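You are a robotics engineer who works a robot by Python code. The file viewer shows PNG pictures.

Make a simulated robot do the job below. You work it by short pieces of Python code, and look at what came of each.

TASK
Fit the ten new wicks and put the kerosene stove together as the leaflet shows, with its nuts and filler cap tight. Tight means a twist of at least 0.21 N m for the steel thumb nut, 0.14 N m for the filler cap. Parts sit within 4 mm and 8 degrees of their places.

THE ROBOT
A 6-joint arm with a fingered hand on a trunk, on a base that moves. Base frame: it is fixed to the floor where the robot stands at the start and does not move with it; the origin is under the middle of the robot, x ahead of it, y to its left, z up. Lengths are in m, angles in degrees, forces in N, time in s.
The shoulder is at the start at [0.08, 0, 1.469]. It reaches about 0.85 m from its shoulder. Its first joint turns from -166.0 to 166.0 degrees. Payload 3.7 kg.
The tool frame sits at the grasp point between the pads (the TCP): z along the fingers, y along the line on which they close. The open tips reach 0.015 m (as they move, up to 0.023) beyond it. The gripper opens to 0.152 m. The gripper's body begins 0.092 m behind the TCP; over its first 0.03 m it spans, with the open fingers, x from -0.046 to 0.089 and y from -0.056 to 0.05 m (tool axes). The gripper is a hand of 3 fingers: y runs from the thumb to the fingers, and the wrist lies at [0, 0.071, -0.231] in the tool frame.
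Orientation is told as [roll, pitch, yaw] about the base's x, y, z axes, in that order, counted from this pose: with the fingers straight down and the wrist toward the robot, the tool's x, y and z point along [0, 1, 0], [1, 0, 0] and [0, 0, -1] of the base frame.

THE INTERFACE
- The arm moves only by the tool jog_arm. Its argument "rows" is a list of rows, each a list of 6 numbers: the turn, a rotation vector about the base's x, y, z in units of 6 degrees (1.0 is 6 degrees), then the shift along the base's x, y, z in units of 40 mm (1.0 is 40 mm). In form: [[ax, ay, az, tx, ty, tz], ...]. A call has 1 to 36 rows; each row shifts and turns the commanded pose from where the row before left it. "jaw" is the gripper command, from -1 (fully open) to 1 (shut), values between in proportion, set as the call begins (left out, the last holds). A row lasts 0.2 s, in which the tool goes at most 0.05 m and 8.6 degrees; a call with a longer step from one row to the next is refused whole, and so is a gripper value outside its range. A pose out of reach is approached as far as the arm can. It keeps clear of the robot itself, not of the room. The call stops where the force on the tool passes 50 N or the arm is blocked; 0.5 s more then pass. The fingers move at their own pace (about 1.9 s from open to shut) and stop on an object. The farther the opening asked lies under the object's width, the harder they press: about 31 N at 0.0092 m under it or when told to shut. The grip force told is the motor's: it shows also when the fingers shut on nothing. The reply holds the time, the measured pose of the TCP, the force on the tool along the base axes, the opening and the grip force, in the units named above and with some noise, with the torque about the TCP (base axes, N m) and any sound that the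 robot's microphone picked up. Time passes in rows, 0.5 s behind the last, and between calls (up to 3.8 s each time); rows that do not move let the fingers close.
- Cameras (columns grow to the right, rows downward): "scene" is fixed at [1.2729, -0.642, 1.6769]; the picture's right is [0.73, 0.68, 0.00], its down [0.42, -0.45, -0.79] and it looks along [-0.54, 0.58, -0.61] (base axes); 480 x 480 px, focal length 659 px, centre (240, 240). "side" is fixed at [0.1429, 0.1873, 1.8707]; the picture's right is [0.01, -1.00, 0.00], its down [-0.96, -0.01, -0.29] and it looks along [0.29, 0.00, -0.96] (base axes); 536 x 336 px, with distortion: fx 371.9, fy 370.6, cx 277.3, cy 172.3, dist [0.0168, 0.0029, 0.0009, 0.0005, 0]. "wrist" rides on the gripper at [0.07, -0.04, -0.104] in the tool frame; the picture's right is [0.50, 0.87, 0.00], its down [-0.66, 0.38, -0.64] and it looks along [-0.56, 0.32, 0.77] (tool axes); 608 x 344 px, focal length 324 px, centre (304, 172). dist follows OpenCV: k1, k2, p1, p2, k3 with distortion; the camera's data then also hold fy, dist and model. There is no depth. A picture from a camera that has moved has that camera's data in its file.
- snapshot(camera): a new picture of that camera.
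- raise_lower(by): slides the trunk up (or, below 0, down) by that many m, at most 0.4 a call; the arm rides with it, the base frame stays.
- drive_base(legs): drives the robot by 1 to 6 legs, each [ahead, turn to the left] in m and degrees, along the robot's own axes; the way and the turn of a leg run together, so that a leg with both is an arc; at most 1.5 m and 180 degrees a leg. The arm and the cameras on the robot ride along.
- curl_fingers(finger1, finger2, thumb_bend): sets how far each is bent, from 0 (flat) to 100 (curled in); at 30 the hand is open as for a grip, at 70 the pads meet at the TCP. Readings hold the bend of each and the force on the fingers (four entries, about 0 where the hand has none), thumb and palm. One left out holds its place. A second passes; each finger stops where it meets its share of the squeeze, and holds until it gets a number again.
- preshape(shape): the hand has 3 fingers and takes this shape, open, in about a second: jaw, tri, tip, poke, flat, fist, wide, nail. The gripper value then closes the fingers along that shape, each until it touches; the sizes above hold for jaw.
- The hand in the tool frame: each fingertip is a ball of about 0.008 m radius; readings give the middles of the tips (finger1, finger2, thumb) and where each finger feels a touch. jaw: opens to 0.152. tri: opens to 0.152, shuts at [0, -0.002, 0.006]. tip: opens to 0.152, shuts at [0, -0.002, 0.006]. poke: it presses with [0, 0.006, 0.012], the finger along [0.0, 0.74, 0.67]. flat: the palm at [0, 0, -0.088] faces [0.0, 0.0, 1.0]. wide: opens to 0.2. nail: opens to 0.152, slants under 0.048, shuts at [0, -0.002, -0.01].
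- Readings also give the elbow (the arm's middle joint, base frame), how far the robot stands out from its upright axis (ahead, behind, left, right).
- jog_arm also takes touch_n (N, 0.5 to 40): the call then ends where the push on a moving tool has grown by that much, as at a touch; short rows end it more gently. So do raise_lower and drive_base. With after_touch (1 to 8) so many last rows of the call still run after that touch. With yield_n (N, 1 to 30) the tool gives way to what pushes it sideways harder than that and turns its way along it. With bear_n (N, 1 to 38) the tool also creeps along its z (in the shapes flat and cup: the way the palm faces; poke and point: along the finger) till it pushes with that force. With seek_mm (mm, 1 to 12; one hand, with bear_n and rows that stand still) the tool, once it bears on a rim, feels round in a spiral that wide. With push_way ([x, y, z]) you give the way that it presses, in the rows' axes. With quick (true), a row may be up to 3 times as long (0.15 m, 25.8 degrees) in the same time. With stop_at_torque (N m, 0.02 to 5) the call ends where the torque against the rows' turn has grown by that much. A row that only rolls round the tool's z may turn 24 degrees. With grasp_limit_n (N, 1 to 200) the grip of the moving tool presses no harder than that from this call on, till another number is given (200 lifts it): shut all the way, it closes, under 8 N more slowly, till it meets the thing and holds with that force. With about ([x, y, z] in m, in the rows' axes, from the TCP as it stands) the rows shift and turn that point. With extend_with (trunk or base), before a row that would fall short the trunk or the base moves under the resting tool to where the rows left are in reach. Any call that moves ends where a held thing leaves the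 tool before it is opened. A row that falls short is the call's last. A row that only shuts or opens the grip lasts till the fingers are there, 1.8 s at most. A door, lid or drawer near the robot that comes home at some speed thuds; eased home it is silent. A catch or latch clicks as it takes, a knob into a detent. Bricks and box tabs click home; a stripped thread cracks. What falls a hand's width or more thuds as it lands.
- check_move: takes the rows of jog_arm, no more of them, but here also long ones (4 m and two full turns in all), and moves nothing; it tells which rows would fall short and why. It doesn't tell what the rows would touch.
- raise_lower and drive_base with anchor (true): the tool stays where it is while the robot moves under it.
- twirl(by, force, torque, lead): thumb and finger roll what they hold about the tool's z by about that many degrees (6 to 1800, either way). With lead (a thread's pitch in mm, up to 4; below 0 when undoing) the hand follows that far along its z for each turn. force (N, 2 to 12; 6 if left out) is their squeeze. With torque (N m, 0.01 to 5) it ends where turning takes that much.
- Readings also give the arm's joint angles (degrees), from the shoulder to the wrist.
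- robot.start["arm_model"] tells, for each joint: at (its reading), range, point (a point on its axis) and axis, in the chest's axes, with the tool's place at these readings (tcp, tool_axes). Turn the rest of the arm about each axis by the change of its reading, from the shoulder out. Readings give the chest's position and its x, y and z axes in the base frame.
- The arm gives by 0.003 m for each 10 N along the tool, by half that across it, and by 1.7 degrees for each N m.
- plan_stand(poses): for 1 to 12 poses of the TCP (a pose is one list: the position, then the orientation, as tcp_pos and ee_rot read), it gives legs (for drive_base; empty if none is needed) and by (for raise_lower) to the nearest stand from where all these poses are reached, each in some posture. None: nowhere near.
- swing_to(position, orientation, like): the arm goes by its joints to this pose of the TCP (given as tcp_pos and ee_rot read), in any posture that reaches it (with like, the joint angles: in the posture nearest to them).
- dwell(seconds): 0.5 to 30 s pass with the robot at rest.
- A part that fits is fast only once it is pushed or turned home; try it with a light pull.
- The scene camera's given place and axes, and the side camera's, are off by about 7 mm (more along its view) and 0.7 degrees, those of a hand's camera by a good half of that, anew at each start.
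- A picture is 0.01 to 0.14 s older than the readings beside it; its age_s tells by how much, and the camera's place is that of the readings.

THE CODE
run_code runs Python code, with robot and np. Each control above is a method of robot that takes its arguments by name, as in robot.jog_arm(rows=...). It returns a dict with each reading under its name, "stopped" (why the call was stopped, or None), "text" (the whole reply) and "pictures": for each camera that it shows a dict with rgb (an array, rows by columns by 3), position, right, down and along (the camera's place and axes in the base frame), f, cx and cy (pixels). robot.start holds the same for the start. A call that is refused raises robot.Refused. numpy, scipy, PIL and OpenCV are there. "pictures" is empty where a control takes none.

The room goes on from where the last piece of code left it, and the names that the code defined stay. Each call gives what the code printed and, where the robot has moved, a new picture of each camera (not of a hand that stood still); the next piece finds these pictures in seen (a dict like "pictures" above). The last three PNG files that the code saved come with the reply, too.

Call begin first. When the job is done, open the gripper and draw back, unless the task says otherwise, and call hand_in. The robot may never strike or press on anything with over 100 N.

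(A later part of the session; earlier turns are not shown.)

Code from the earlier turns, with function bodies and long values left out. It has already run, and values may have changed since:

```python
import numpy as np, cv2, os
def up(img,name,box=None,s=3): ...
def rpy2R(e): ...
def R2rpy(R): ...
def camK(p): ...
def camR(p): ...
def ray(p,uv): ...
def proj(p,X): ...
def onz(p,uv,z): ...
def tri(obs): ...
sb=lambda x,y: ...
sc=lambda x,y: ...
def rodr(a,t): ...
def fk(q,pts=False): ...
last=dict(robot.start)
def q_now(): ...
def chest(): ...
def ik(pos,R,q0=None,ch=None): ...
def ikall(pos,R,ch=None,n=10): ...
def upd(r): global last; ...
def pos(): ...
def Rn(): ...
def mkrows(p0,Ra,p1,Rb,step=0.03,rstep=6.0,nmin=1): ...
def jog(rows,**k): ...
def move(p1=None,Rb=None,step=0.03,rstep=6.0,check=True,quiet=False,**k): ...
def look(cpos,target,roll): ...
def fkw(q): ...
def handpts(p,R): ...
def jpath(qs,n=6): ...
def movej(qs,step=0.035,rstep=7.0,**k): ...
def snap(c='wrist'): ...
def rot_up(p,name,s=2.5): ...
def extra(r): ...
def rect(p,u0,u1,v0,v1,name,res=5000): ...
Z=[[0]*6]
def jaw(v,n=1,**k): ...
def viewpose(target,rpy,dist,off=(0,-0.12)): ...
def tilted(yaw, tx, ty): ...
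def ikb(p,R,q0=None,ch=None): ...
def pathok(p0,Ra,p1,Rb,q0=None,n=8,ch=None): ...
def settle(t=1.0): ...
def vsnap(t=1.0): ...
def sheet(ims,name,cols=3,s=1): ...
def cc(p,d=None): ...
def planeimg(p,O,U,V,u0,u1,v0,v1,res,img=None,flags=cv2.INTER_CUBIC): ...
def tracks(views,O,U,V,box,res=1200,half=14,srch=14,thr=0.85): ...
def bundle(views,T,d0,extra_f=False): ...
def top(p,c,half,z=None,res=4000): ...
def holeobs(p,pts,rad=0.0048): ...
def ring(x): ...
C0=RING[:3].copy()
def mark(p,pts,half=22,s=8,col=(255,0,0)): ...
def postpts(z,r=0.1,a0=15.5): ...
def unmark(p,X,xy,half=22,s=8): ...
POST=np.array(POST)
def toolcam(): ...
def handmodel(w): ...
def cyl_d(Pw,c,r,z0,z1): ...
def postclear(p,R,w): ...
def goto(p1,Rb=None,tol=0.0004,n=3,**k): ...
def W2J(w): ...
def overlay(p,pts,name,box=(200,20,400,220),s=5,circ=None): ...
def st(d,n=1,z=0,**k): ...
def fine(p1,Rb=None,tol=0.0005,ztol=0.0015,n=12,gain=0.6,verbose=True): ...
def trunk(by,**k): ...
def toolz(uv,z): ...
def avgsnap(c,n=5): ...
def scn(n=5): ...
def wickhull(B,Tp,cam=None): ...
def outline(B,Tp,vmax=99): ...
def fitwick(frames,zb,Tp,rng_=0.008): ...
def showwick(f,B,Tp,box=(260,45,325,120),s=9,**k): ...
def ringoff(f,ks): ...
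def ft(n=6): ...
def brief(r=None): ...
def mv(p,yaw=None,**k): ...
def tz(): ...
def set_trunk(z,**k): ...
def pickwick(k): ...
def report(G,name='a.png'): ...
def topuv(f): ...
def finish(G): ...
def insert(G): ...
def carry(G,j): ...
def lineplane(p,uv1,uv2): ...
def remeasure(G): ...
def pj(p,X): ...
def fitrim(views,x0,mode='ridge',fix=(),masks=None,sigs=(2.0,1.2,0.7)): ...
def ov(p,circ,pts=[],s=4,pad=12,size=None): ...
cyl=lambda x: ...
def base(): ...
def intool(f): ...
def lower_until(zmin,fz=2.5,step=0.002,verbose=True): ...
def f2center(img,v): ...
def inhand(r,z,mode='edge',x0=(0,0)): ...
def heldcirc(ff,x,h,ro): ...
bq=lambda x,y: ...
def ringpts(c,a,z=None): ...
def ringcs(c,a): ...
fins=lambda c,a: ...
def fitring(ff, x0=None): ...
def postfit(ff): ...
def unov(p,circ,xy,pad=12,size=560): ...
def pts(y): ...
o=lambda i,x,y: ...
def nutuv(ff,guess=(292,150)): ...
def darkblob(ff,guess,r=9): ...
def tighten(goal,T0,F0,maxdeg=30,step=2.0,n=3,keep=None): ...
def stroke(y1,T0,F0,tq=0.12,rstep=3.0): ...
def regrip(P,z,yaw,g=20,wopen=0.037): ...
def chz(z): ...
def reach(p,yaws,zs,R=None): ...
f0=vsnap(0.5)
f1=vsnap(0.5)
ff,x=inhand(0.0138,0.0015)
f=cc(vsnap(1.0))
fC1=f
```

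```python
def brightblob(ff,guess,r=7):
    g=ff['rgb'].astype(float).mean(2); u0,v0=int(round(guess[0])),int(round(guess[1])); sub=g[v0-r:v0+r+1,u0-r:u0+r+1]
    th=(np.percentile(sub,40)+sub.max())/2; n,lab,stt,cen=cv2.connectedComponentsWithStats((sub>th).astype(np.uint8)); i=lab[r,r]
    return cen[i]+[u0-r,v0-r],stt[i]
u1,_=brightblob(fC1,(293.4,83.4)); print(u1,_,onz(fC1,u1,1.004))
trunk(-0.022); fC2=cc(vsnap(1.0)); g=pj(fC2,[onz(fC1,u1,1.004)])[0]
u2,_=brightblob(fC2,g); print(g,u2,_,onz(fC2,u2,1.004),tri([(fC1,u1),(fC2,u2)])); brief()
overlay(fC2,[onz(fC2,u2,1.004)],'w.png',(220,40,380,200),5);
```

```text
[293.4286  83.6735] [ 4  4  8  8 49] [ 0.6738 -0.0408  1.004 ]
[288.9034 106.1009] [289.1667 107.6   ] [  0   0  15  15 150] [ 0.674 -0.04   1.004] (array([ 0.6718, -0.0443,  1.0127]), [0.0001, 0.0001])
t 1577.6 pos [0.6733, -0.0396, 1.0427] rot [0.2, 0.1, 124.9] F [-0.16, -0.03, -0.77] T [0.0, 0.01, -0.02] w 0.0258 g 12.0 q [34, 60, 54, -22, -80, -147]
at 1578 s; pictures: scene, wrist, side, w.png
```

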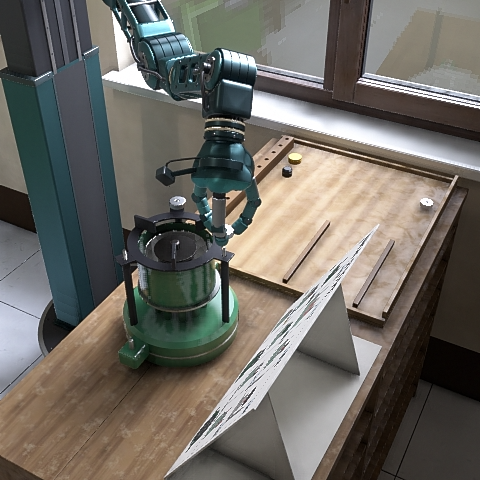

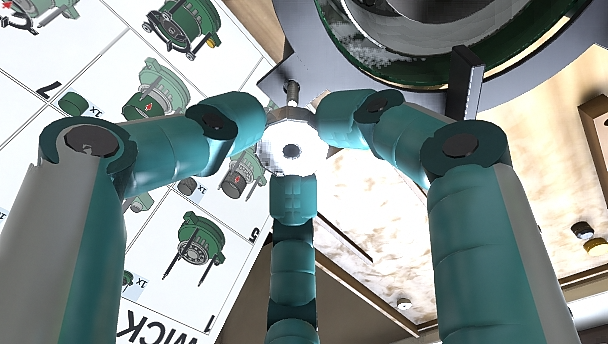

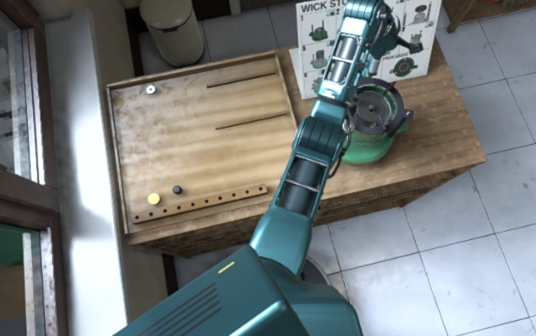

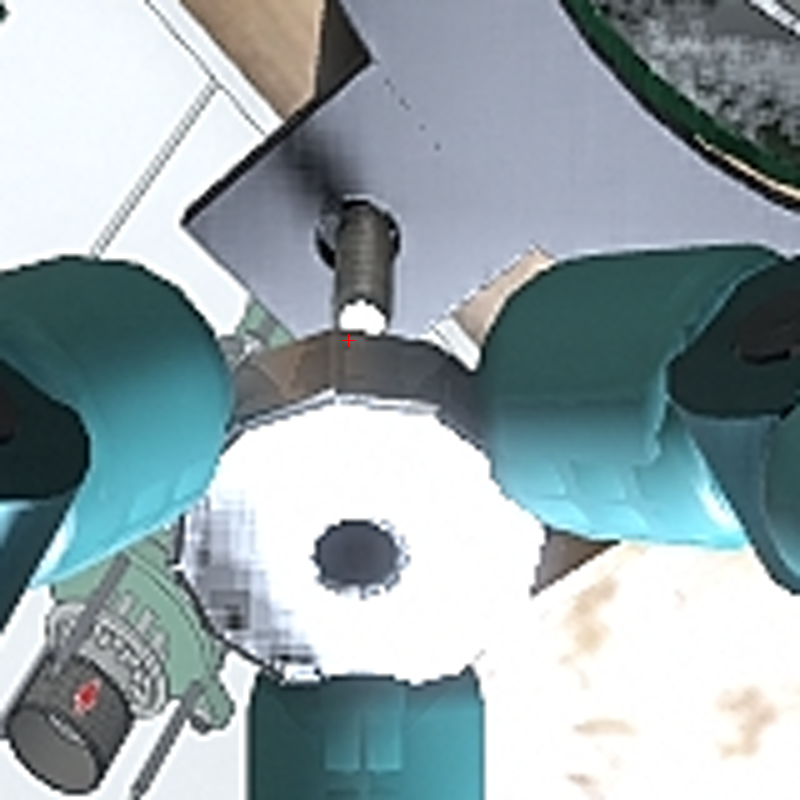

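```python
print(toolz(u1,1.0642-1.004),toolz((292.2,103.4),1.0427-1.004), toolz((291.5,86.2),1.0427-0.987))
o=toolz((292.2,103.4),1.0427-1.004)-np.array([0.0,-0.0006,0]); o[2]=0; d=Rn()@o; print(d)
PC=pos()[:2]+d[:2]; print(PC)
```

```text
[ 0.0008 -0.0005  0.0602] [ 0.0007 -0.0008  0.0387] [ 0.0009 -0.0017  0.0557]
[-0.0005 -0.0005  0.    ]
[ 0.6728 -0.0401]
at 1578 s; pictures: none, as the robot has not moved
```

```python
fine([*PC,1.0427],rpy2R([0,0,125]),tol=0.0005)
trunk(1.028-pos()[2]); settle(0.6); brief()
hit=lower_until(1.006,fz=2.5,step=0.002); print(hit)
f=vsnap(0.5); up(f['rgb'],'w.png',(220,60,380,200),5)
```

```text
fine err [ 0.2 -0.5 -0.1] it 2
t 1580.9 pos [0.6735, -0.0398, 1.0273] rot [0.1, 0.1, 124.9] F [-0.06, 0.3, -0.55] T [0.0, 0.0, 0.03] w 0.0255 g 12.3 q [34, 60, 54, -22, -80, -148]
    [ 0.6737 -0.0403  1.0265] [-0.01  0.29  0.  ] [0.0, -0.02, -0.01]
    [ 0.6738 -0.0403  1.0245] [ 0.44 -0.37  0.1 ] [-0.02, 0.02, 0.01]
    [ 0.6732 -0.0391  1.0214] [-0.1  -0.02  0.16] [0.0, 0.02, 0.02]
    [ 0.6721 -0.0407  1.0191] [-0.12  0.16  0.09] [0.0, -0.03, 0.01]
    [ 0.6726 -0.0411  1.0186] [-0.02 -0.06 -0.15] [-0.03, 0.02, 0.03]
    [ 0.6725 -0.0402  1.0162] [0.09 0.28 0.04] [0.0, 0.04, -0.01]
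    [ 0.6735 -0.0407  1.0137] [ 0.3  -0.1   0.32] [0.0, 0.0, -0.01]
    [ 0.6731 -0.0397  1.0117] [-0.01  0.31  0.01] [0.02, -0.01, 0.0]
    [ 0.6742 -0.0402  1.0104] [ 0.55 -0.78 -0.12] [0.02, 0.0, -0.04]
    [ 0.6743 -0.0403  1.0101] [ 0.47 -0.47  2.75] [-0.01, -0.02, 0.01]
True
at 1597 s; pictures: scene, wrist, side, w.png
```

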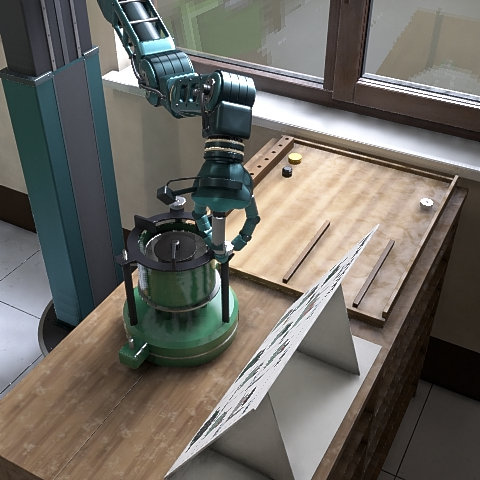

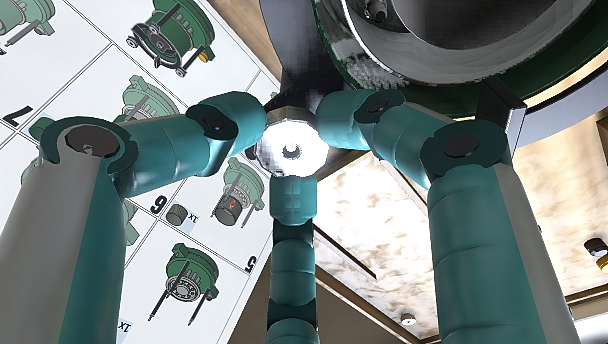

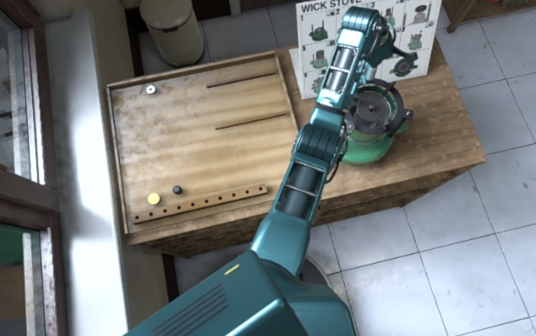

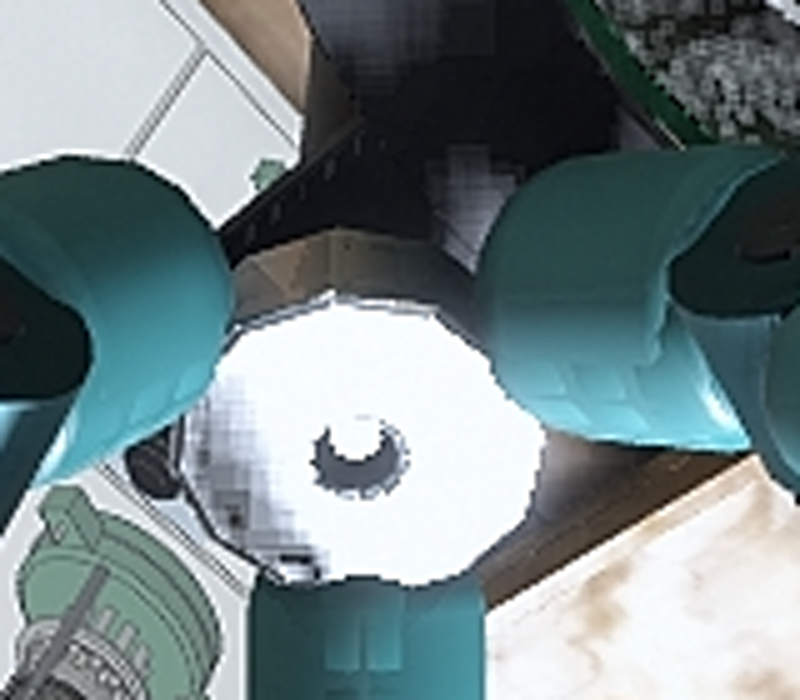

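```python
F0=np.zeros(3);T0=np.zeros(3)
stroke(100,T0,F0,tq=0.15)
PC=np.array([0.6738,-0.0403])
def rundown(P,z,yhi,ylo,n,turned=0,g=14,zmin=1.0058,pitch=0.001,wopen=0.036,tq=0.13):
    P=np.array(P,float); ims=[]; done=False
    for i in range(n):
        zz=max(zmin,z-turned/360*pitch)
        jog(Z*1,jaw=W2J(wopen))
        mv([*P,zz],yhi,rstep=8); fine([*P,zz],rpy2R([0,0,yhi]),verbose=False,tol=0.0008,n=5)
        F0,T0=ft(1); T0=T0*0
        jog(Z*3,jaw=1.0,grasp_limit_n=g); Fg=np.array(last.get('mean force',last['contact_force']))-F0; pg=pos()
        y=last['ee_rot'][2]; m=int(np.ceil((y-ylo)/3.0))
        r=jog([[0,0,-(y-ylo)/m/6,0,0,0]]*m,stop_at_torque=tq); stp=r['stopped']
        F,T=ft(1); turned+=y-last['ee_rot'][2]; F=F-F0
        print('%d turned %d'%(i,turned),np.round(pg,4),np.round(Fg,1),'|',last['tcp_pos'],np.round(F,1),'Tz %.2f'%T[2],'w',last['gripper_width'],'g',last['grasp_force'],stp or '',*[l for l in extra(r) if not l.startswith(('touch:','mean force','stopped'))])
        P=0.7*P+0.3*(0.5*(pg[:2]+Fg[:2]*0.0004)+0.5*(pos()[:2]+F[:2]*0.0004))
        ims.append(snap()['rgb'][100:200,240:350])
        if stp or T[2]>0.12 or np.linalg.norm(F)>8: done=True; break
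    sheet(ims,'k.png',5,2.5)
    return P,turned,done
PC,turned,done=rundown(PC,1.0095,139,100,5,25)
Fa,Ta=ft(2)
for i in range(3):
    trunk(0.001); F,T=ft(2); print(last['tcp_pos'],np.round(F-Fa,2))
    if F[2]-Fa[2]<-2: break
trunk(-0.001*(i+1))
```

```text
stroke to [0.0, -0.1, 100.1] Tz 0.030 F [0.7 0.2 2.5] [0.6731, -0.04, 1.0081] 0.0269 [8.8, 11.8, 0.0, 0.0, 8.5, 0.1] None []
0 turned 63 [ 0.6742 -0.0414  1.0075] [-0.2 -0.3  0.5] | [0.6737, -0.0413, 1.0076] [-3.1 -1.6  0.3] Tz 0.00 w 0.0253 g 13.8 
1 turned 102 [ 0.6727 -0.0416  1.0103] [-0.8 -0.   0.5] | [0.6725, -0.0412, 1.0104] [-1.2  0.   0.1] Tz 0.06 w 0.0261 g 10.7 
2 turned 141 [ 0.6724 -0.0402  1.0088] [-0.3  0.2  0.6] | [0.6722, -0.04, 1.0089] [0.1 2.2 0.1] Tz 0.06 w 0.0242 g 14.2 
3 turned 180 [ 0.6725 -0.0397  1.0076] [ 0.2 -0.3  0.2] | [0.6726, -0.0391, 1.0083] [ 1.1  1.7 -0.1] Tz 0.05 w 0.0249 g 12.5 
4 turned 219 [ 0.6722 -0.041   1.0078] [ 0.6 -0.4 -0.1] | [0.6727, -0.0407, 1.0077] [ 3.6  0.5 -0.1] Tz 0.01 w 0.0239 g 14.2 
[0.6727, -0.0407, 1.0078] [-0.14 -0.07 -0.15]
[0.6727, -0.0407, 1.0078] [-0.11 -0.18 -0.16]
[0.6727, -0.0406, 1.008] [ 0.16 -0.42 -1.74]
at 1652 s; pictures: scene, wrist, side, k.png
```

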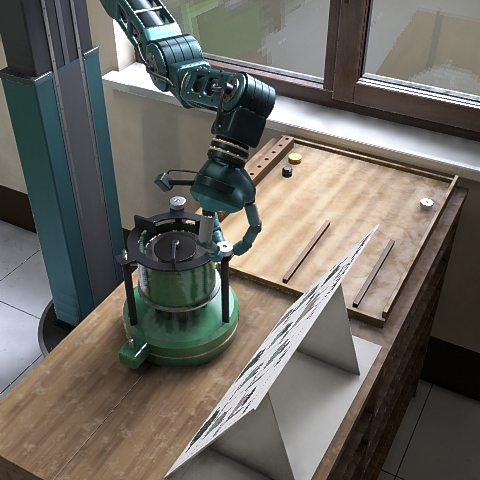

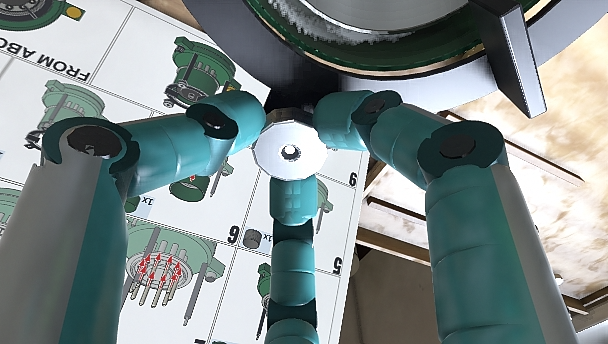

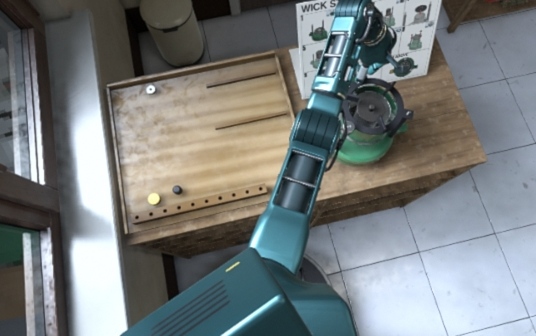

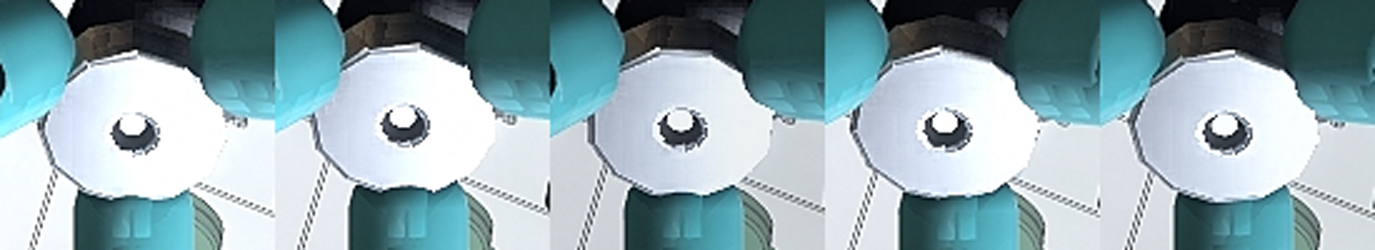

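```python
PC,turned,done=rundown(PC,1.0092,139,99,15,turned); print(PC,turned,done)
```

```text
0 turned 259 [ 0.6732 -0.0403  1.0073] [ 0.4 -0.3  0.6] | [0.6726, -0.0403, 1.0071] [ 1.3 -2.2  0.4] Tz 0.06 w 0.0253 g 14.2 
1 turned 298 [ 0.6724 -0.0408  1.0075] [ 0.4 -0.2  0.3] | [0.6733, -0.0406, 1.008] [-0.8  0.3 -0.4] Tz 0.06 w 0.0243 g 9.8 
2 turned 338 [ 0.6733 -0.0408  1.0075] [ 0.5 -0.6 -0. ] | [0.673, -0.0403, 1.0081] [ 0.  -0.6 -0. ] Tz 0.02 w 0.0254 g 14.1 
3 turned 377 [ 0.673  -0.0409  1.0073] [ 0.2 -0.3 -0.3] | [0.6727, -0.0394, 1.0082] [ 0.3  2.  -0.3] Tz 0.03 w 0.0245 g 14.4 
4 turned 417 [ 0.6725 -0.0401  1.0078] [-0.4  0.9  0.2] | [0.6731, -0.0402, 1.007] [-1.   0.6 -0.4] Tz 0.06 w 0.0246 g 10.0 
5 turned 457 [ 0.6719 -0.0413  1.0061] [0.4 0.2 0.3] | [0.673, -0.0384, 1.0066] [-0.9  2.9 -0.3] Tz 0.01 w 0.0245 g 13.8 
6 turned 497 [ 0.673  -0.0391  1.0067] [-0.   0.1 -0. ] | [0.674, -0.0398, 1.0068] [ 1.3  1.9 -0. ] Tz 0.02 w 0.0244 g 14.0 
7 turned 537 [ 0.6745 -0.0385  1.0066] [ 0.9 -0.1  0.4] | [0.6733, -0.0397, 1.007] [ 1.9 -1.4  0.5] Tz 0.02 w 0.0262 g 14.0 
8 turned 577 [ 0.6743 -0.0388  1.0063] [0.5 0.  0. ] | [0.6748, -0.0396, 1.0071] [ 1.6 -2.2  0.4] Tz 0.05 w 0.0237 g 14.2 
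9 turned 617 [ 0.6741 -0.0401  1.0059] [ 0.3 -0.7  0.2] | [0.6737, -0.0401, 1.0057] [ 0.9 -2.   0.8] Tz 0.08 w 0.0242 g 14.3 
10 turned 657 [ 0.6736 -0.0404  1.0063] [-0.1 -0.2 -0.5] | [0.6736, -0.0404, 1.0063] [-1.7  0.8 -0.4] Tz 0.05 w 0.0249 g 14.3 
11 turned 696 [ 0.6741 -0.0392  1.0069] [-0.8 -0.2  0.3] | [0.6742, -0.0391, 1.007] [-1.  -0.  -0.1] Tz 0.04 w 0.0256 g 9.8 
12 turned 736 [ 0.6738 -0.0398  1.0062] [-0.8  0.   0.2] | [0.6739, -0.0396, 1.0063] [-1.4  0.7 -0.2] Tz 0.04 w 0.0249 g 9.6 
13 turned 775 [ 0.6736 -0.039   1.0065] [-0.3  0.1 -0.2] | [0.6749, -0.0395, 1.0056] [-1.   0.3 -0.5] Tz 0.01 w 0.0247 g 14.1 
14 turned 815 [ 0.6736 -0.0395  1.0064] [-0.1 -0.1  0.1] | [0.6757, -0.0396, 1.0066] [ 1.3 -2.4  0.3] Tz 0.04 w 0.0243 g 13.6 
[ 0.6741 -0.0397] 815.0 False
at 1792 s; pictures: scene, wrist, side, k.png
```

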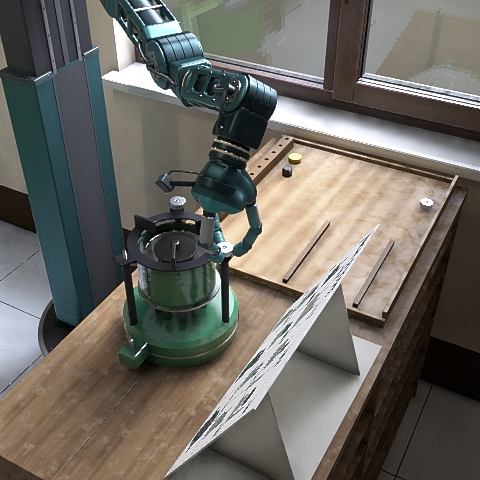

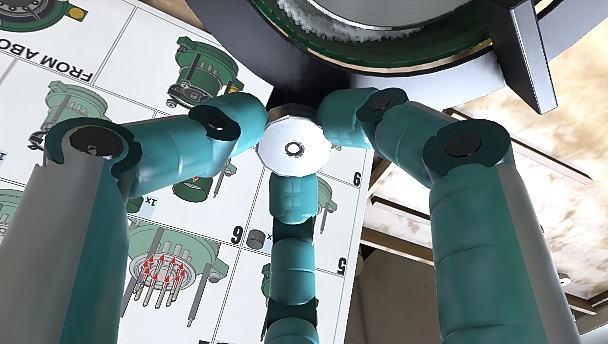

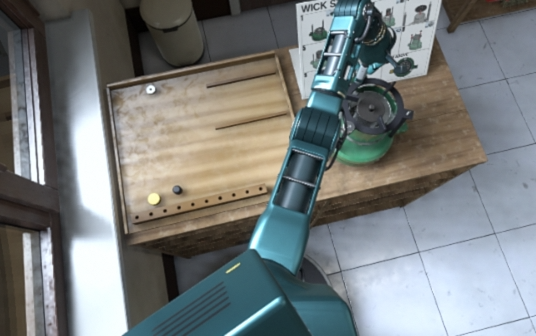

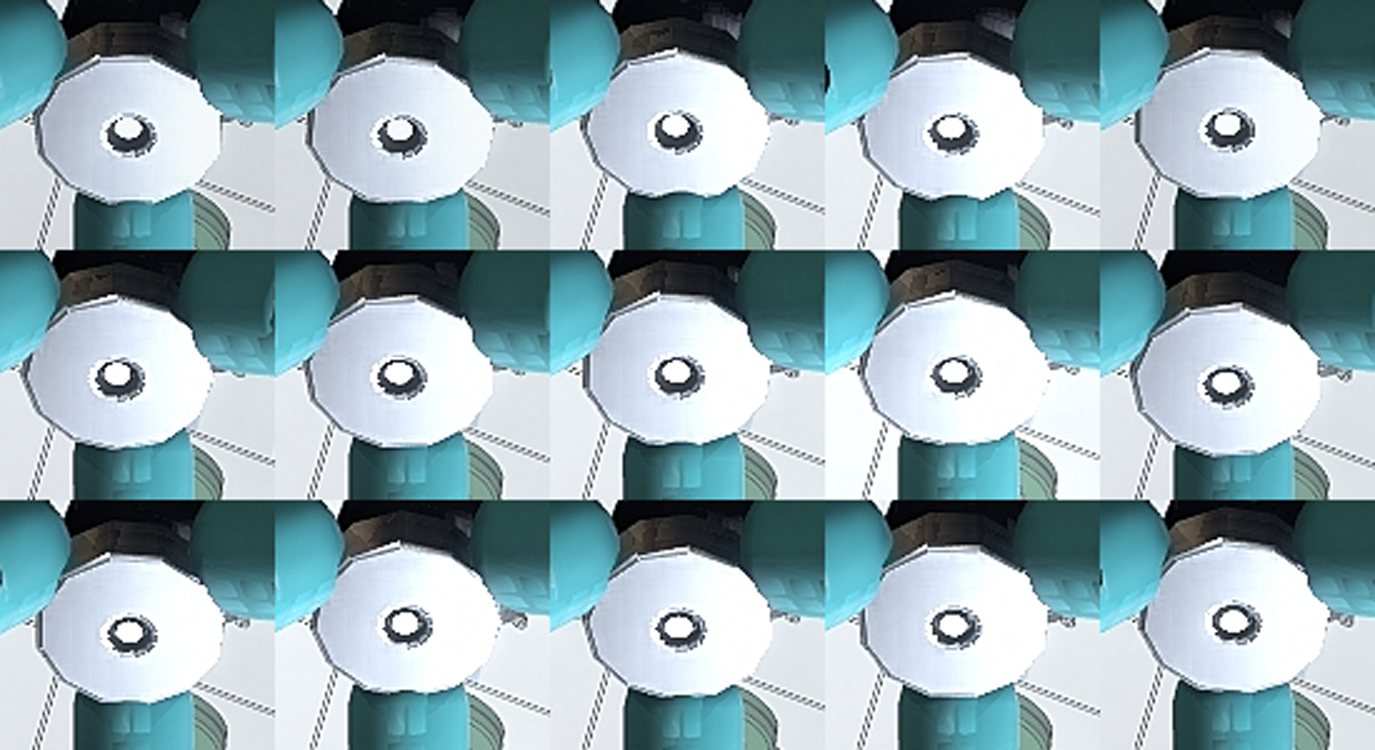

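```python
PC,turned,done=rundown(PC,1.0092,139,99,20,turned,zmin=1.0056); print(PC,turned,done)
```

```text
0 turned 855 [ 0.6747 -0.0393  1.0065] [ 0.2 -0.3 -0.2] | [0.6731, -0.0402, 1.0065] [ 1.7 -2.   0.2] Tz 0.06 w 0.0239 g 14.1 
1 turned 894 [ 0.6742 -0.0401  1.0055] [ 0.6 -0.2  0.2] | [0.6743, -0.0422, 1.0049] [ 1.4 -1.9 -0.2] Tz -0.01 w 0.0244 g 13.5 
2 turned 934 [ 0.675  -0.04    1.0053] [ 0.  -0.8 -0.3] | [0.6734, -0.0411, 1.0055] [-2.2 -1.3 -0.7] Tz 0.06 w 0.0239 g 13.3 
3 turned 974 [ 0.6751 -0.0418  1.0069] [-0.5 -0.5 -0. ] | [0.6743, -0.042, 1.0055] [-3.2 -0.6  0.2] Tz 0.04 w 0.025 g 13.9 
4 turned 1013 [ 0.6735 -0.0404  1.0054] [-0.7  0.3  0.4] | [0.6724, -0.0397, 1.0058] [-1.1  0.6  0.1] Tz 0.04 w 0.0263 g 14.4 
5 turned 1053 [ 0.6734 -0.0411  1.0059] [-0.1  0.   0.2] | [0.6719, -0.0412, 1.0049] [-3.   2.2  0. ] Tz 0.03 w 0.0255 g 13.8 
6 turned 1093 [ 0.6738 -0.0401  1.0049] [ 0.  -0.1 -0.2] | [0.6738, -0.0397, 1.0049] [ 1.3  1.9 -0.5] Tz 0.03 w 0.0245 g 13.9 
7 turned 1132 [ 0.6749 -0.0404  1.0057] [ 0.6 -1.  -0. ] | [0.675, -0.0408, 1.0056] [ 1.3 -2.5 -0.2] Tz 0.05 w 0.0244 g 14.4 
8 turned 1172 [ 0.6742 -0.0406  1.0057] [0.4 0.3 0.4] | [0.6742, -0.0411, 1.0051] [ 1.1 -1.8 -0.2] Tz 0.00 w 0.0242 g 14.3 
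9 turned 1212 [ 0.6739 -0.0418  1.0066] [ 0.4 -0.2 -0.1] | [0.6723, -0.0406, 1.0061] [-2.6 -1.  -0. ] Tz 0.06 w 0.0242 g 14.1 
10 turned 1251 [ 0.6743 -0.0411  1.0053] [ 0.7 -1.4 -0.3] | [0.6725, -0.0422, 1.006] [-2.3 -1.5 -0.7] Tz 0.06 w 0.0223 g 14.0 
11 turned 1291 [ 0.6717 -0.0417  1.0045] [-0.3  0.3  0.4] | [0.6714, -0.0399, 1.0051] [-1.4  1.2  0.2] Tz 0.03 w 0.0241 g 14.1 
12 turned 1331 [ 0.6722 -0.0409  1.005 ] [-0.2  0.1 -0. ] | [0.6736, -0.0408, 1.0063] [-2.1  2.4 -0.2] Tz 0.05 w 0.0252 g 14.6 
13 turned 1370 [ 0.6724 -0.0403  1.0034] [-1.   0.2  0. ] | [0.6733, -0.0391, 1.0035] [ 0.4  1.7 -0.1] Tz 0.02 w 0.026 g 13.8 
14 turned 1410 [ 0.6729 -0.0398  1.005 ] [ 0.  -0.1  0.6] | [0.6733, -0.0393, 1.0049] [1.4 2.5 0.6] Tz 0.02 w 0.0243 g 14.3 
15 turned 1450 [ 0.6733 -0.0401  1.0047] [ 0.8 -0.6  0. ] | [0.6733, -0.0403, 1.0048] [ 1.6 -2.  -0.2] Tz 0.03 w 0.0249 g 13.9 
16 turned 1489 [ 0.6736 -0.0394  1.0053] [ 0.6 -0.5 -0. ] | [0.6734, -0.0393, 1.0055] [-1.5  0.4 -0.1] Tz 0.08 w 0.026 g 14.3 
17 turned 1530 [ 0.6741 -0.0402  1.0042] [-0.3 -0.7  0. ] | [0.6739, -0.0392, 1.0047] [ 0.3 -1.8  0. ] Tz 0.19 w 0.0257 g 14.1 
[ 0.6735 -0.04  ] 1530.0999999999997 True
at 1958 s; pictures: scene, wrist, side, k.png
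```

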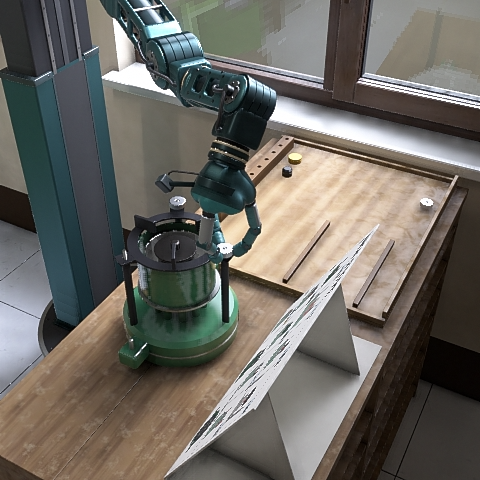

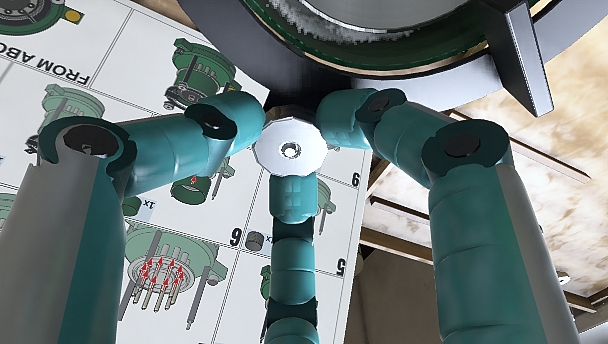

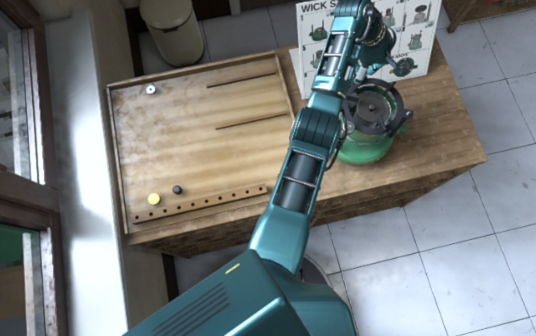

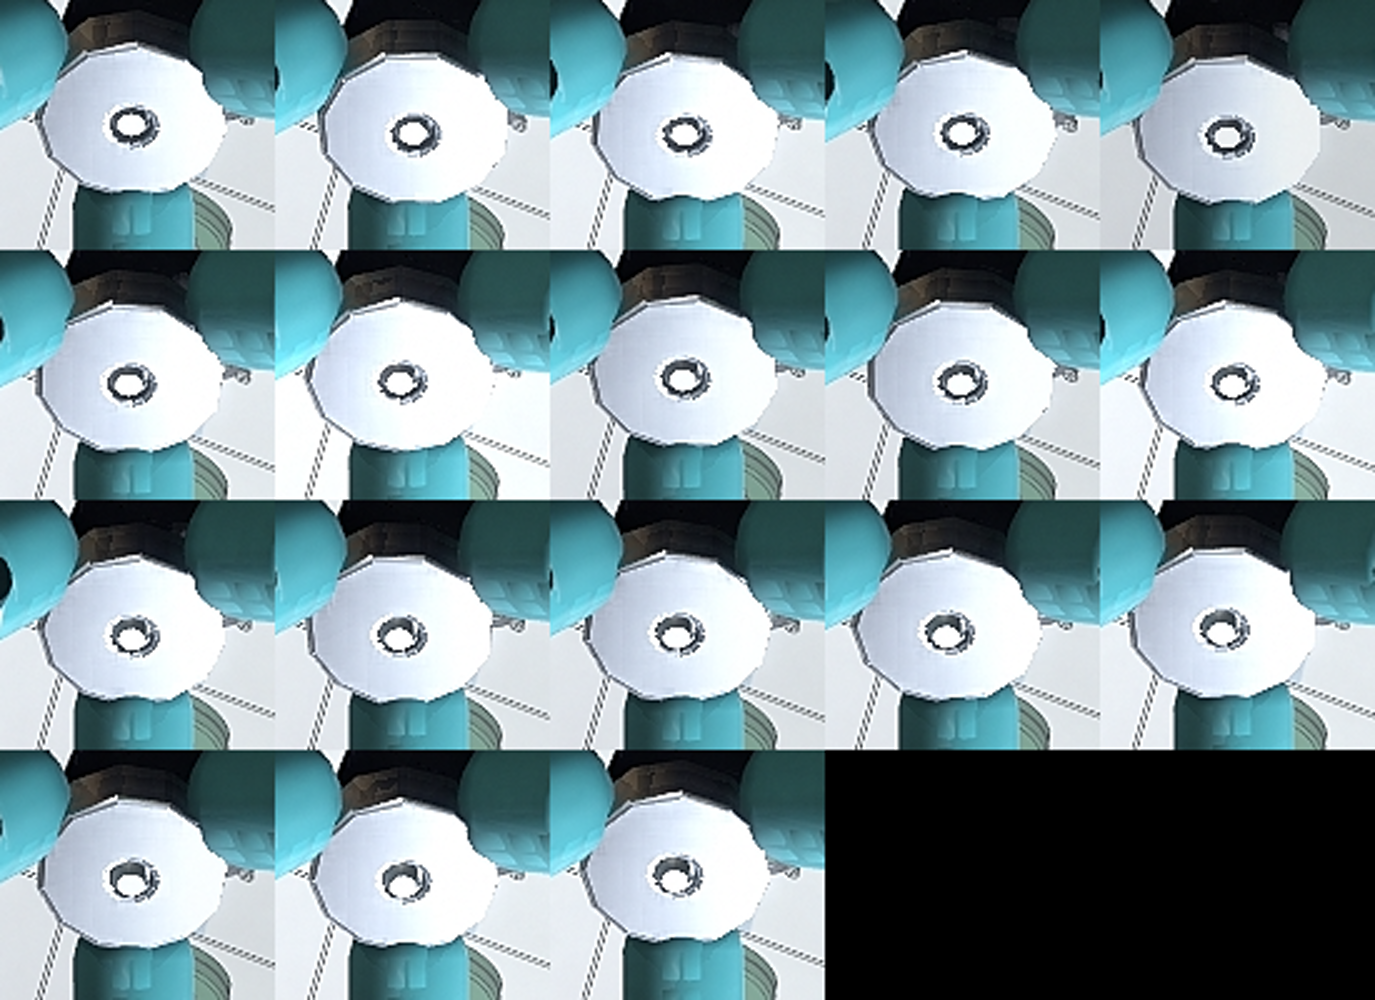

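```python
F0,T0=regrip(PC,1.0052,125,g=22,wopen=0.036); print(T0)
kk=[]
lg=tighten(0.29,T0,F0,maxdeg=18,step=1.5,keep=kk)
sheet(kk,'k.png',4,3)
```

```text
regrip [0.6737, -0.0393, 1.0051] [-0.3, -0.1, 125.2] g 22.5 w 0.025 F [-1.   1.9  0.4]
[ 0.     -0.005  -0.0225]
yaw 123.9 Tz 0.156 F [-0.6  0.8  0.2] w 0.025 [18.6, 20.8, 0.1, 0.1, 22.4, 0.0] [0.6738, -0.0392, 1.0049]
yaw 122.4 Tz 0.176 F [-0.2  0.8  0.4] w 0.0251 [19.0, 20.8, 0.0, 0.0, 22.4, 0.0] [0.6739, -0.0391, 1.0049]
yaw 120.7 Tz 0.193 F [0.5 1.  0.7] w 0.0251 [18.7, 22.0, 0.0, 0.0, 22.6, 0.1] [0.674, -0.0391, 1.0049]
yaw 119.1 Tz 0.186 F [-0.4  2.4  0.4] w 0.0249 [18.4, 22.2, 0.0, 0.1, 22.0, 0.0] [0.6741, -0.0392, 1.0049]
yaw 118.1 Tz 0.186 F [1.5 2.2 0.2] w 0.0249 [18.4, 21.9, 0.0, 0.1, 22.0, 0.0] [0.674, -0.0392, 1.005]
yaw 116.4 Tz 0.196 F [0.2 1.4 0.3] w 0.025 [19.3, 21.4, 0.1, 0.1, 22.3, 0.0] [0.6742, -0.0391, 1.0049]
yaw 114.9 Tz 0.166 F [-0.2  1.1 -0.1] w 0.0248 [19.3, 20.7, 0.1, 0.0, 21.9, 0.0] [0.6731, -0.0395, 1.0043]
yaw 113.3 Tz 0.206 F [0.1 1.1 0.3] w 0.0256 [19.4, 20.9, 0.0, 0.0, 21.6, 0.0] [0.6731, -0.0395, 1.0041]
yaw 111.9 Tz 0.186 F [0.3 0.8 0.7] w 0.0256 [19.2, 20.5, 0.0, 0.0, 21.9, 0.0] [0.6731, -0.0395, 1.0041]
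yaw 110.4 Tz 0.203 F [0.9 1.4 0.6] w 0.0255 [19.3, 20.4, 0.0, 0.1, 21.7, 0.0] [0.6732, -0.0396, 1.0041]
yaw 108.8 Tz 0.219 F [1.7 1.9 0.7] w 0.0254 [18.8, 20.8, 0.1, 0.0, 21.1, 0.0] [0.6731, -0.0396, 1.0041]
yaw 107.3 Tz 0.223 F [0.6 0.6 0.6] w 0.0254 [19.3, 20.0, 0.1, 0.0, 21.6, 0.0] [0.6733, -0.0396, 1.0041]
at 1994 s; pictures: scene, wrist, side, k.png
```

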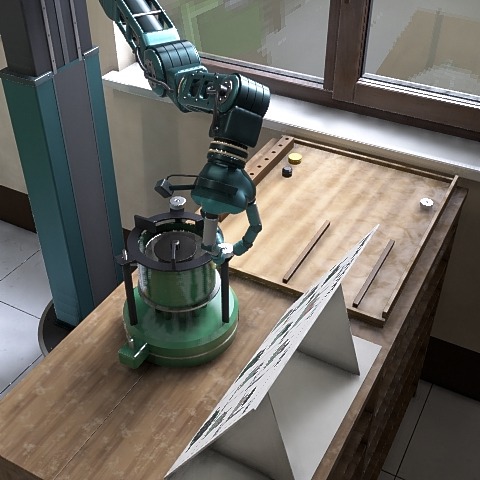

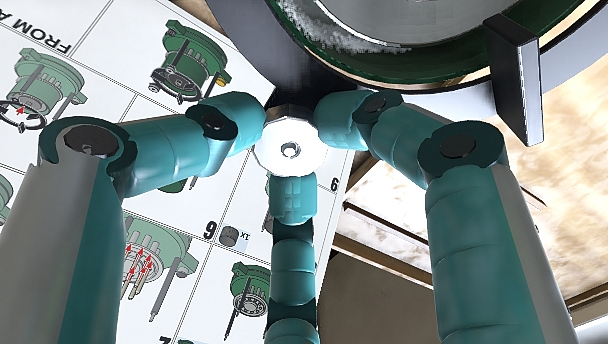

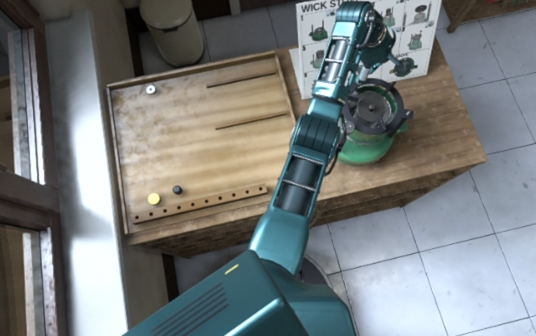

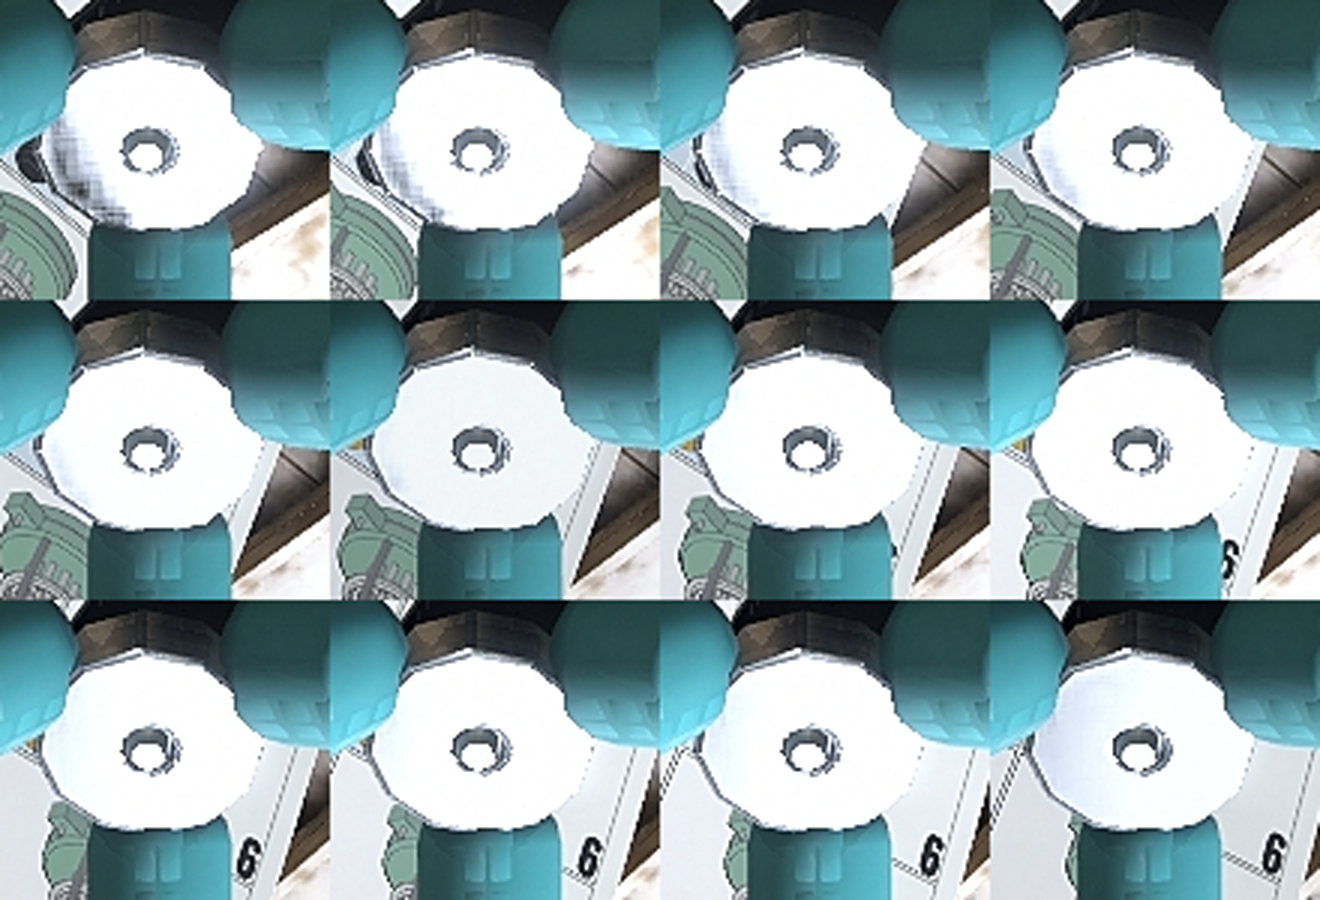

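```python
F0,T0=regrip(PC,1.0056,138,g=24,wopen=0.036); print(T0); T0=np.zeros(3)
kk=[]
lg=tighten(0.29,T0,F0,maxdeg=36,step=3,keep=kk,n=4)
sheet(kk,'k.png',4,3); print(last.get('touch'))
```

```text
regrip [0.6735, -0.0405, 1.0044] [0.3, 0.0, 137.9] g 16.6 w 0.0242 F [ 0. -1. -0.]
[ 0.01  -0.005  0.005]
yaw 135.2 Tz 0.070 F [-0.7 -2.7 -0.2] w 0.0246 [21.5, 23.3, 0.0, 0.0, 21.5, 0.0] [0.6733, -0.0408, 1.0042]
yaw 132.4 Tz 0.193 F [-1.1 -2.4 -0.1] w 0.0239 [22.1, 23.8, 0.0, 0.0, 20.8, 0.0] [0.6732, -0.0408, 1.0042]
yaw 129.5 Tz 0.198 F [-0.6 -2.5 -0.4] w 0.0242 [22.0, 24.6, 0.0, 0.0, 21.6, 0.0] [0.6732, -0.0407, 1.0041]
yaw 126.3 Tz 0.205 F [-0.5 -2.9 -0.2] w 0.0243 [22.1, 24.6, 0.1, 0.0, 21.6, 0.0] [0.6732, -0.0406, 1.0041]
yaw 123.4 Tz 0.165 F [-1.  -2.9 -0.1] w 0.0242 [21.9, 24.5, 0.0, 0.0, 21.3, 0.0] [0.6732, -0.0406, 1.0043]
yaw 120.6 Tz 0.215 F [-0.7 -2.6 -0.1] w 0.0235 [21.5, 24.9, 0.0, 0.0, 20.4, 0.0] [0.6732, -0.0404, 1.0042]
yaw 117.4 Tz 0.237 F [-0.9 -2.3 -0.3] w 0.0236 [21.5, 25.1, 0.0, 0.0, 20.1, 0.0] [0.6732, -0.0404, 1.0042]
yaw 114.5 Tz 0.232 F [-0.9 -2.4 -0.1] w 0.0235 [21.3, 25.2, 0.0, 0.0, 20.1, 0.1] [0.6733, -0.0403, 1.0042]
yaw 111.3 Tz 0.248 F [-0.6 -2.9 -0.1] w 0.0244 [19.7, 24.9, 0.0, 0.0, 20.9, 0.0] [0.6734, -0.0403, 1.004]
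yaw 108.6 Tz 0.252 F [ 0.4 -1.7 -0.2] w 0.0242 [19.2, 25.6, 0.0, 0.0, 20.3, 0.1] [0.6733, -0.0403, 1.0041]
yaw 105.6 Tz 0.258 F [ 0.7 -1.3 -0. ] w 0.0242 [19.3, 26.1, 0.0, 0.0, 20.4, 0.1] [0.6733, -0.0402, 1.004]
yaw 102.7 Tz 0.264 F [-0.8 -0.6 -2.4] w 0.0246 [19.0, 24.9, 0.0, 0.0, 19.1, 0.1] [0.6735, -0.0402, 1.0044]
[[0.0126, 0.0075, 0.005], [-0.0115, 0.0067, 0.0058], [-0.001, -0.0153, 0.0062]]
at 2047 s; pictures: scene, wrist, side, k.png
```

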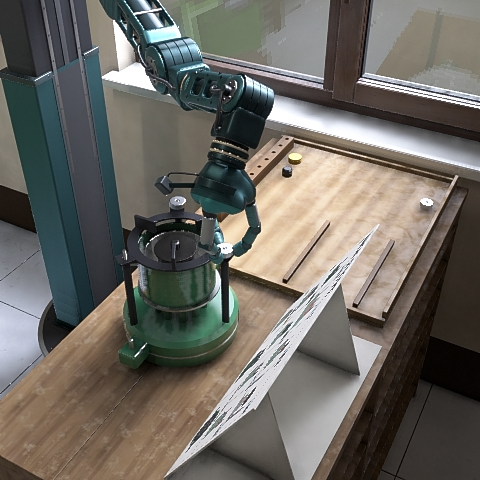

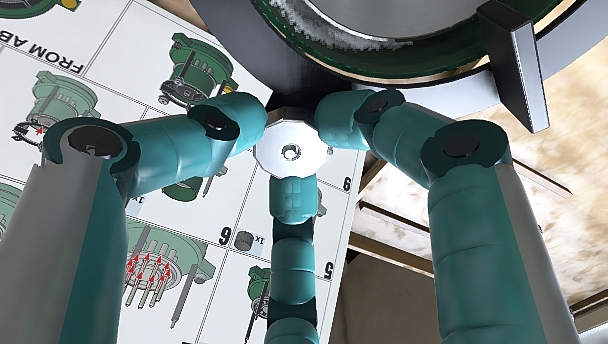

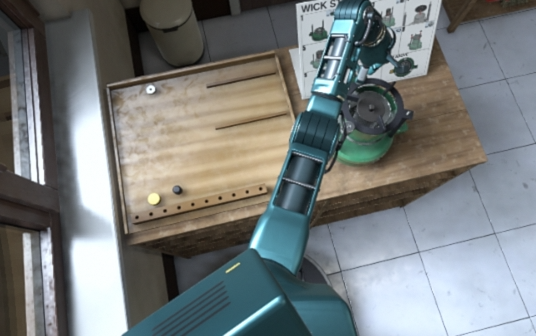

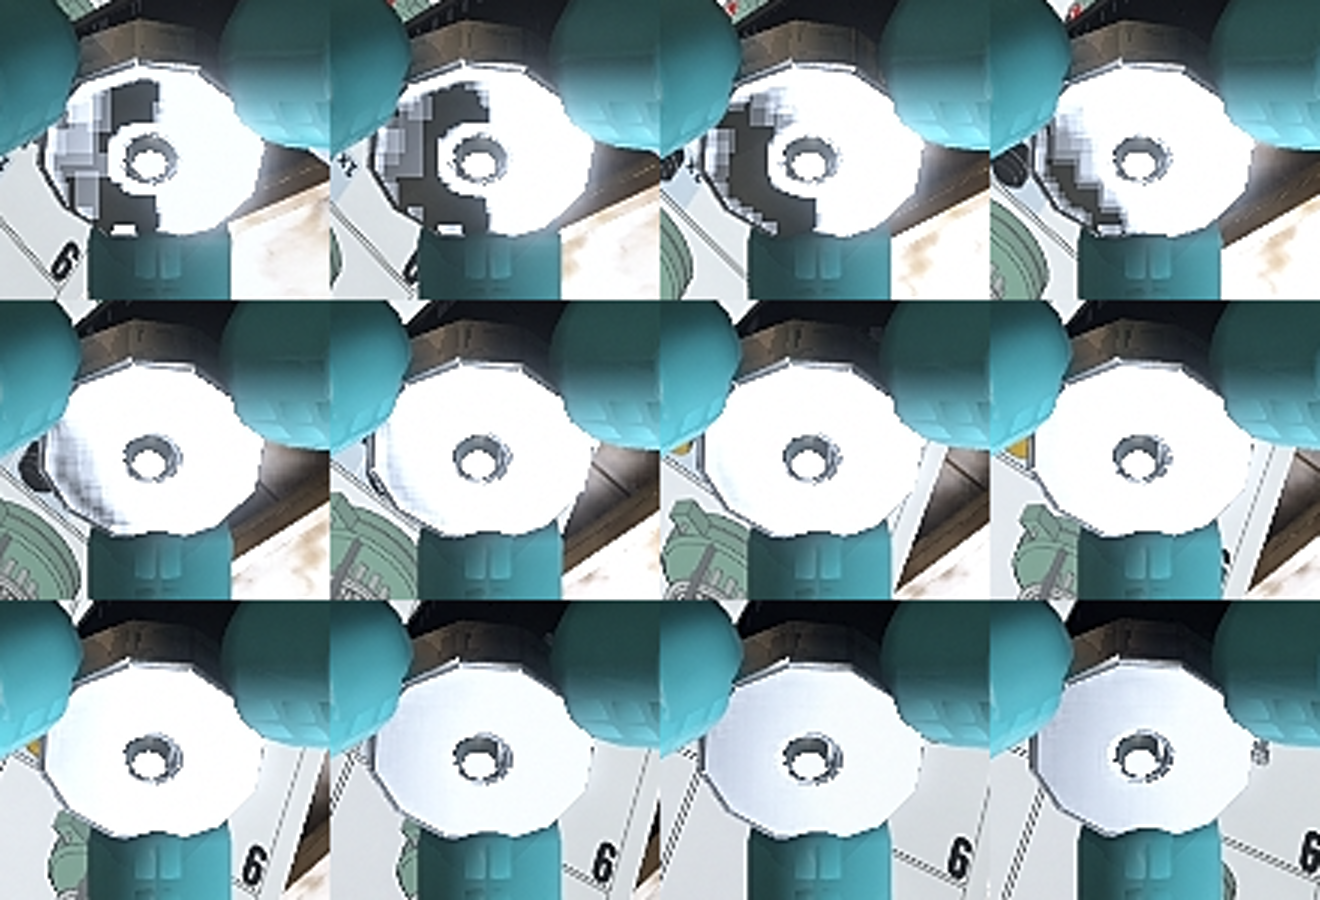

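```python
jog(Z*2,jaw=W2J(0.036)); trunk(0.002)
F0,T0=regrip(PC,1.0066,135,g=26,wopen=0.036); print(T0); T0=np.zeros(3)
kk=[]
lg=tighten(0.295,T0,F0,maxdeg=24,step=3,keep=kk,n=4)
sheet(kk,'k.png',4,3); print(last.get('touch'))
```

```text
regrip [0.6734, -0.0403, 1.0064] [0.1, -0.1, 134.9] g 17.7 w 0.0239 F [-1.4  0.7 -0.4]
[-0.0075 -0.0275 -0.0075]
yaw 132.1 Tz 0.153 F [-1.7  1.1 -0. ] w 0.0238 [22.0, 23.1, 0.0, 0.1, 26.1, 0.0] [0.6733, -0.0401, 1.0063]
yaw 129.4 Tz 0.263 F [-0.2  2.1 -0.1] w 0.0237 [21.9, 23.5, 0.0, 0.0, 26.0, 0.0] [0.6736, -0.0401, 1.0064]
yaw 126.5 Tz 0.273 F [ 0.1  2.1 -0. ] w 0.0238 [22.9, 22.7, 0.1, 0.0, 25.6, 0.1] [0.6746, -0.0399, 1.0067]
yaw 123.2 Tz 0.292 F [0.3 2.2 0.1] w 0.0235 [24.5, 21.7, 0.1, 0.1, 25.5, 0.0] [0.6749, -0.0401, 1.0067]
yaw 120.4 Tz 0.320 F [1.9 0.8 0. ] w 0.0238 [23.5, 20.8, 0.1, 0.0, 26.1, 0.0] [0.6747, -0.0399, 1.0067]
[[0.013, 0.0078, 0.0059], [-0.0115, 0.0067, 0.005], [0.0005, -0.0144, 0.0057]]
at 2084 s; pictures: scene, wrist, side, k.png
```

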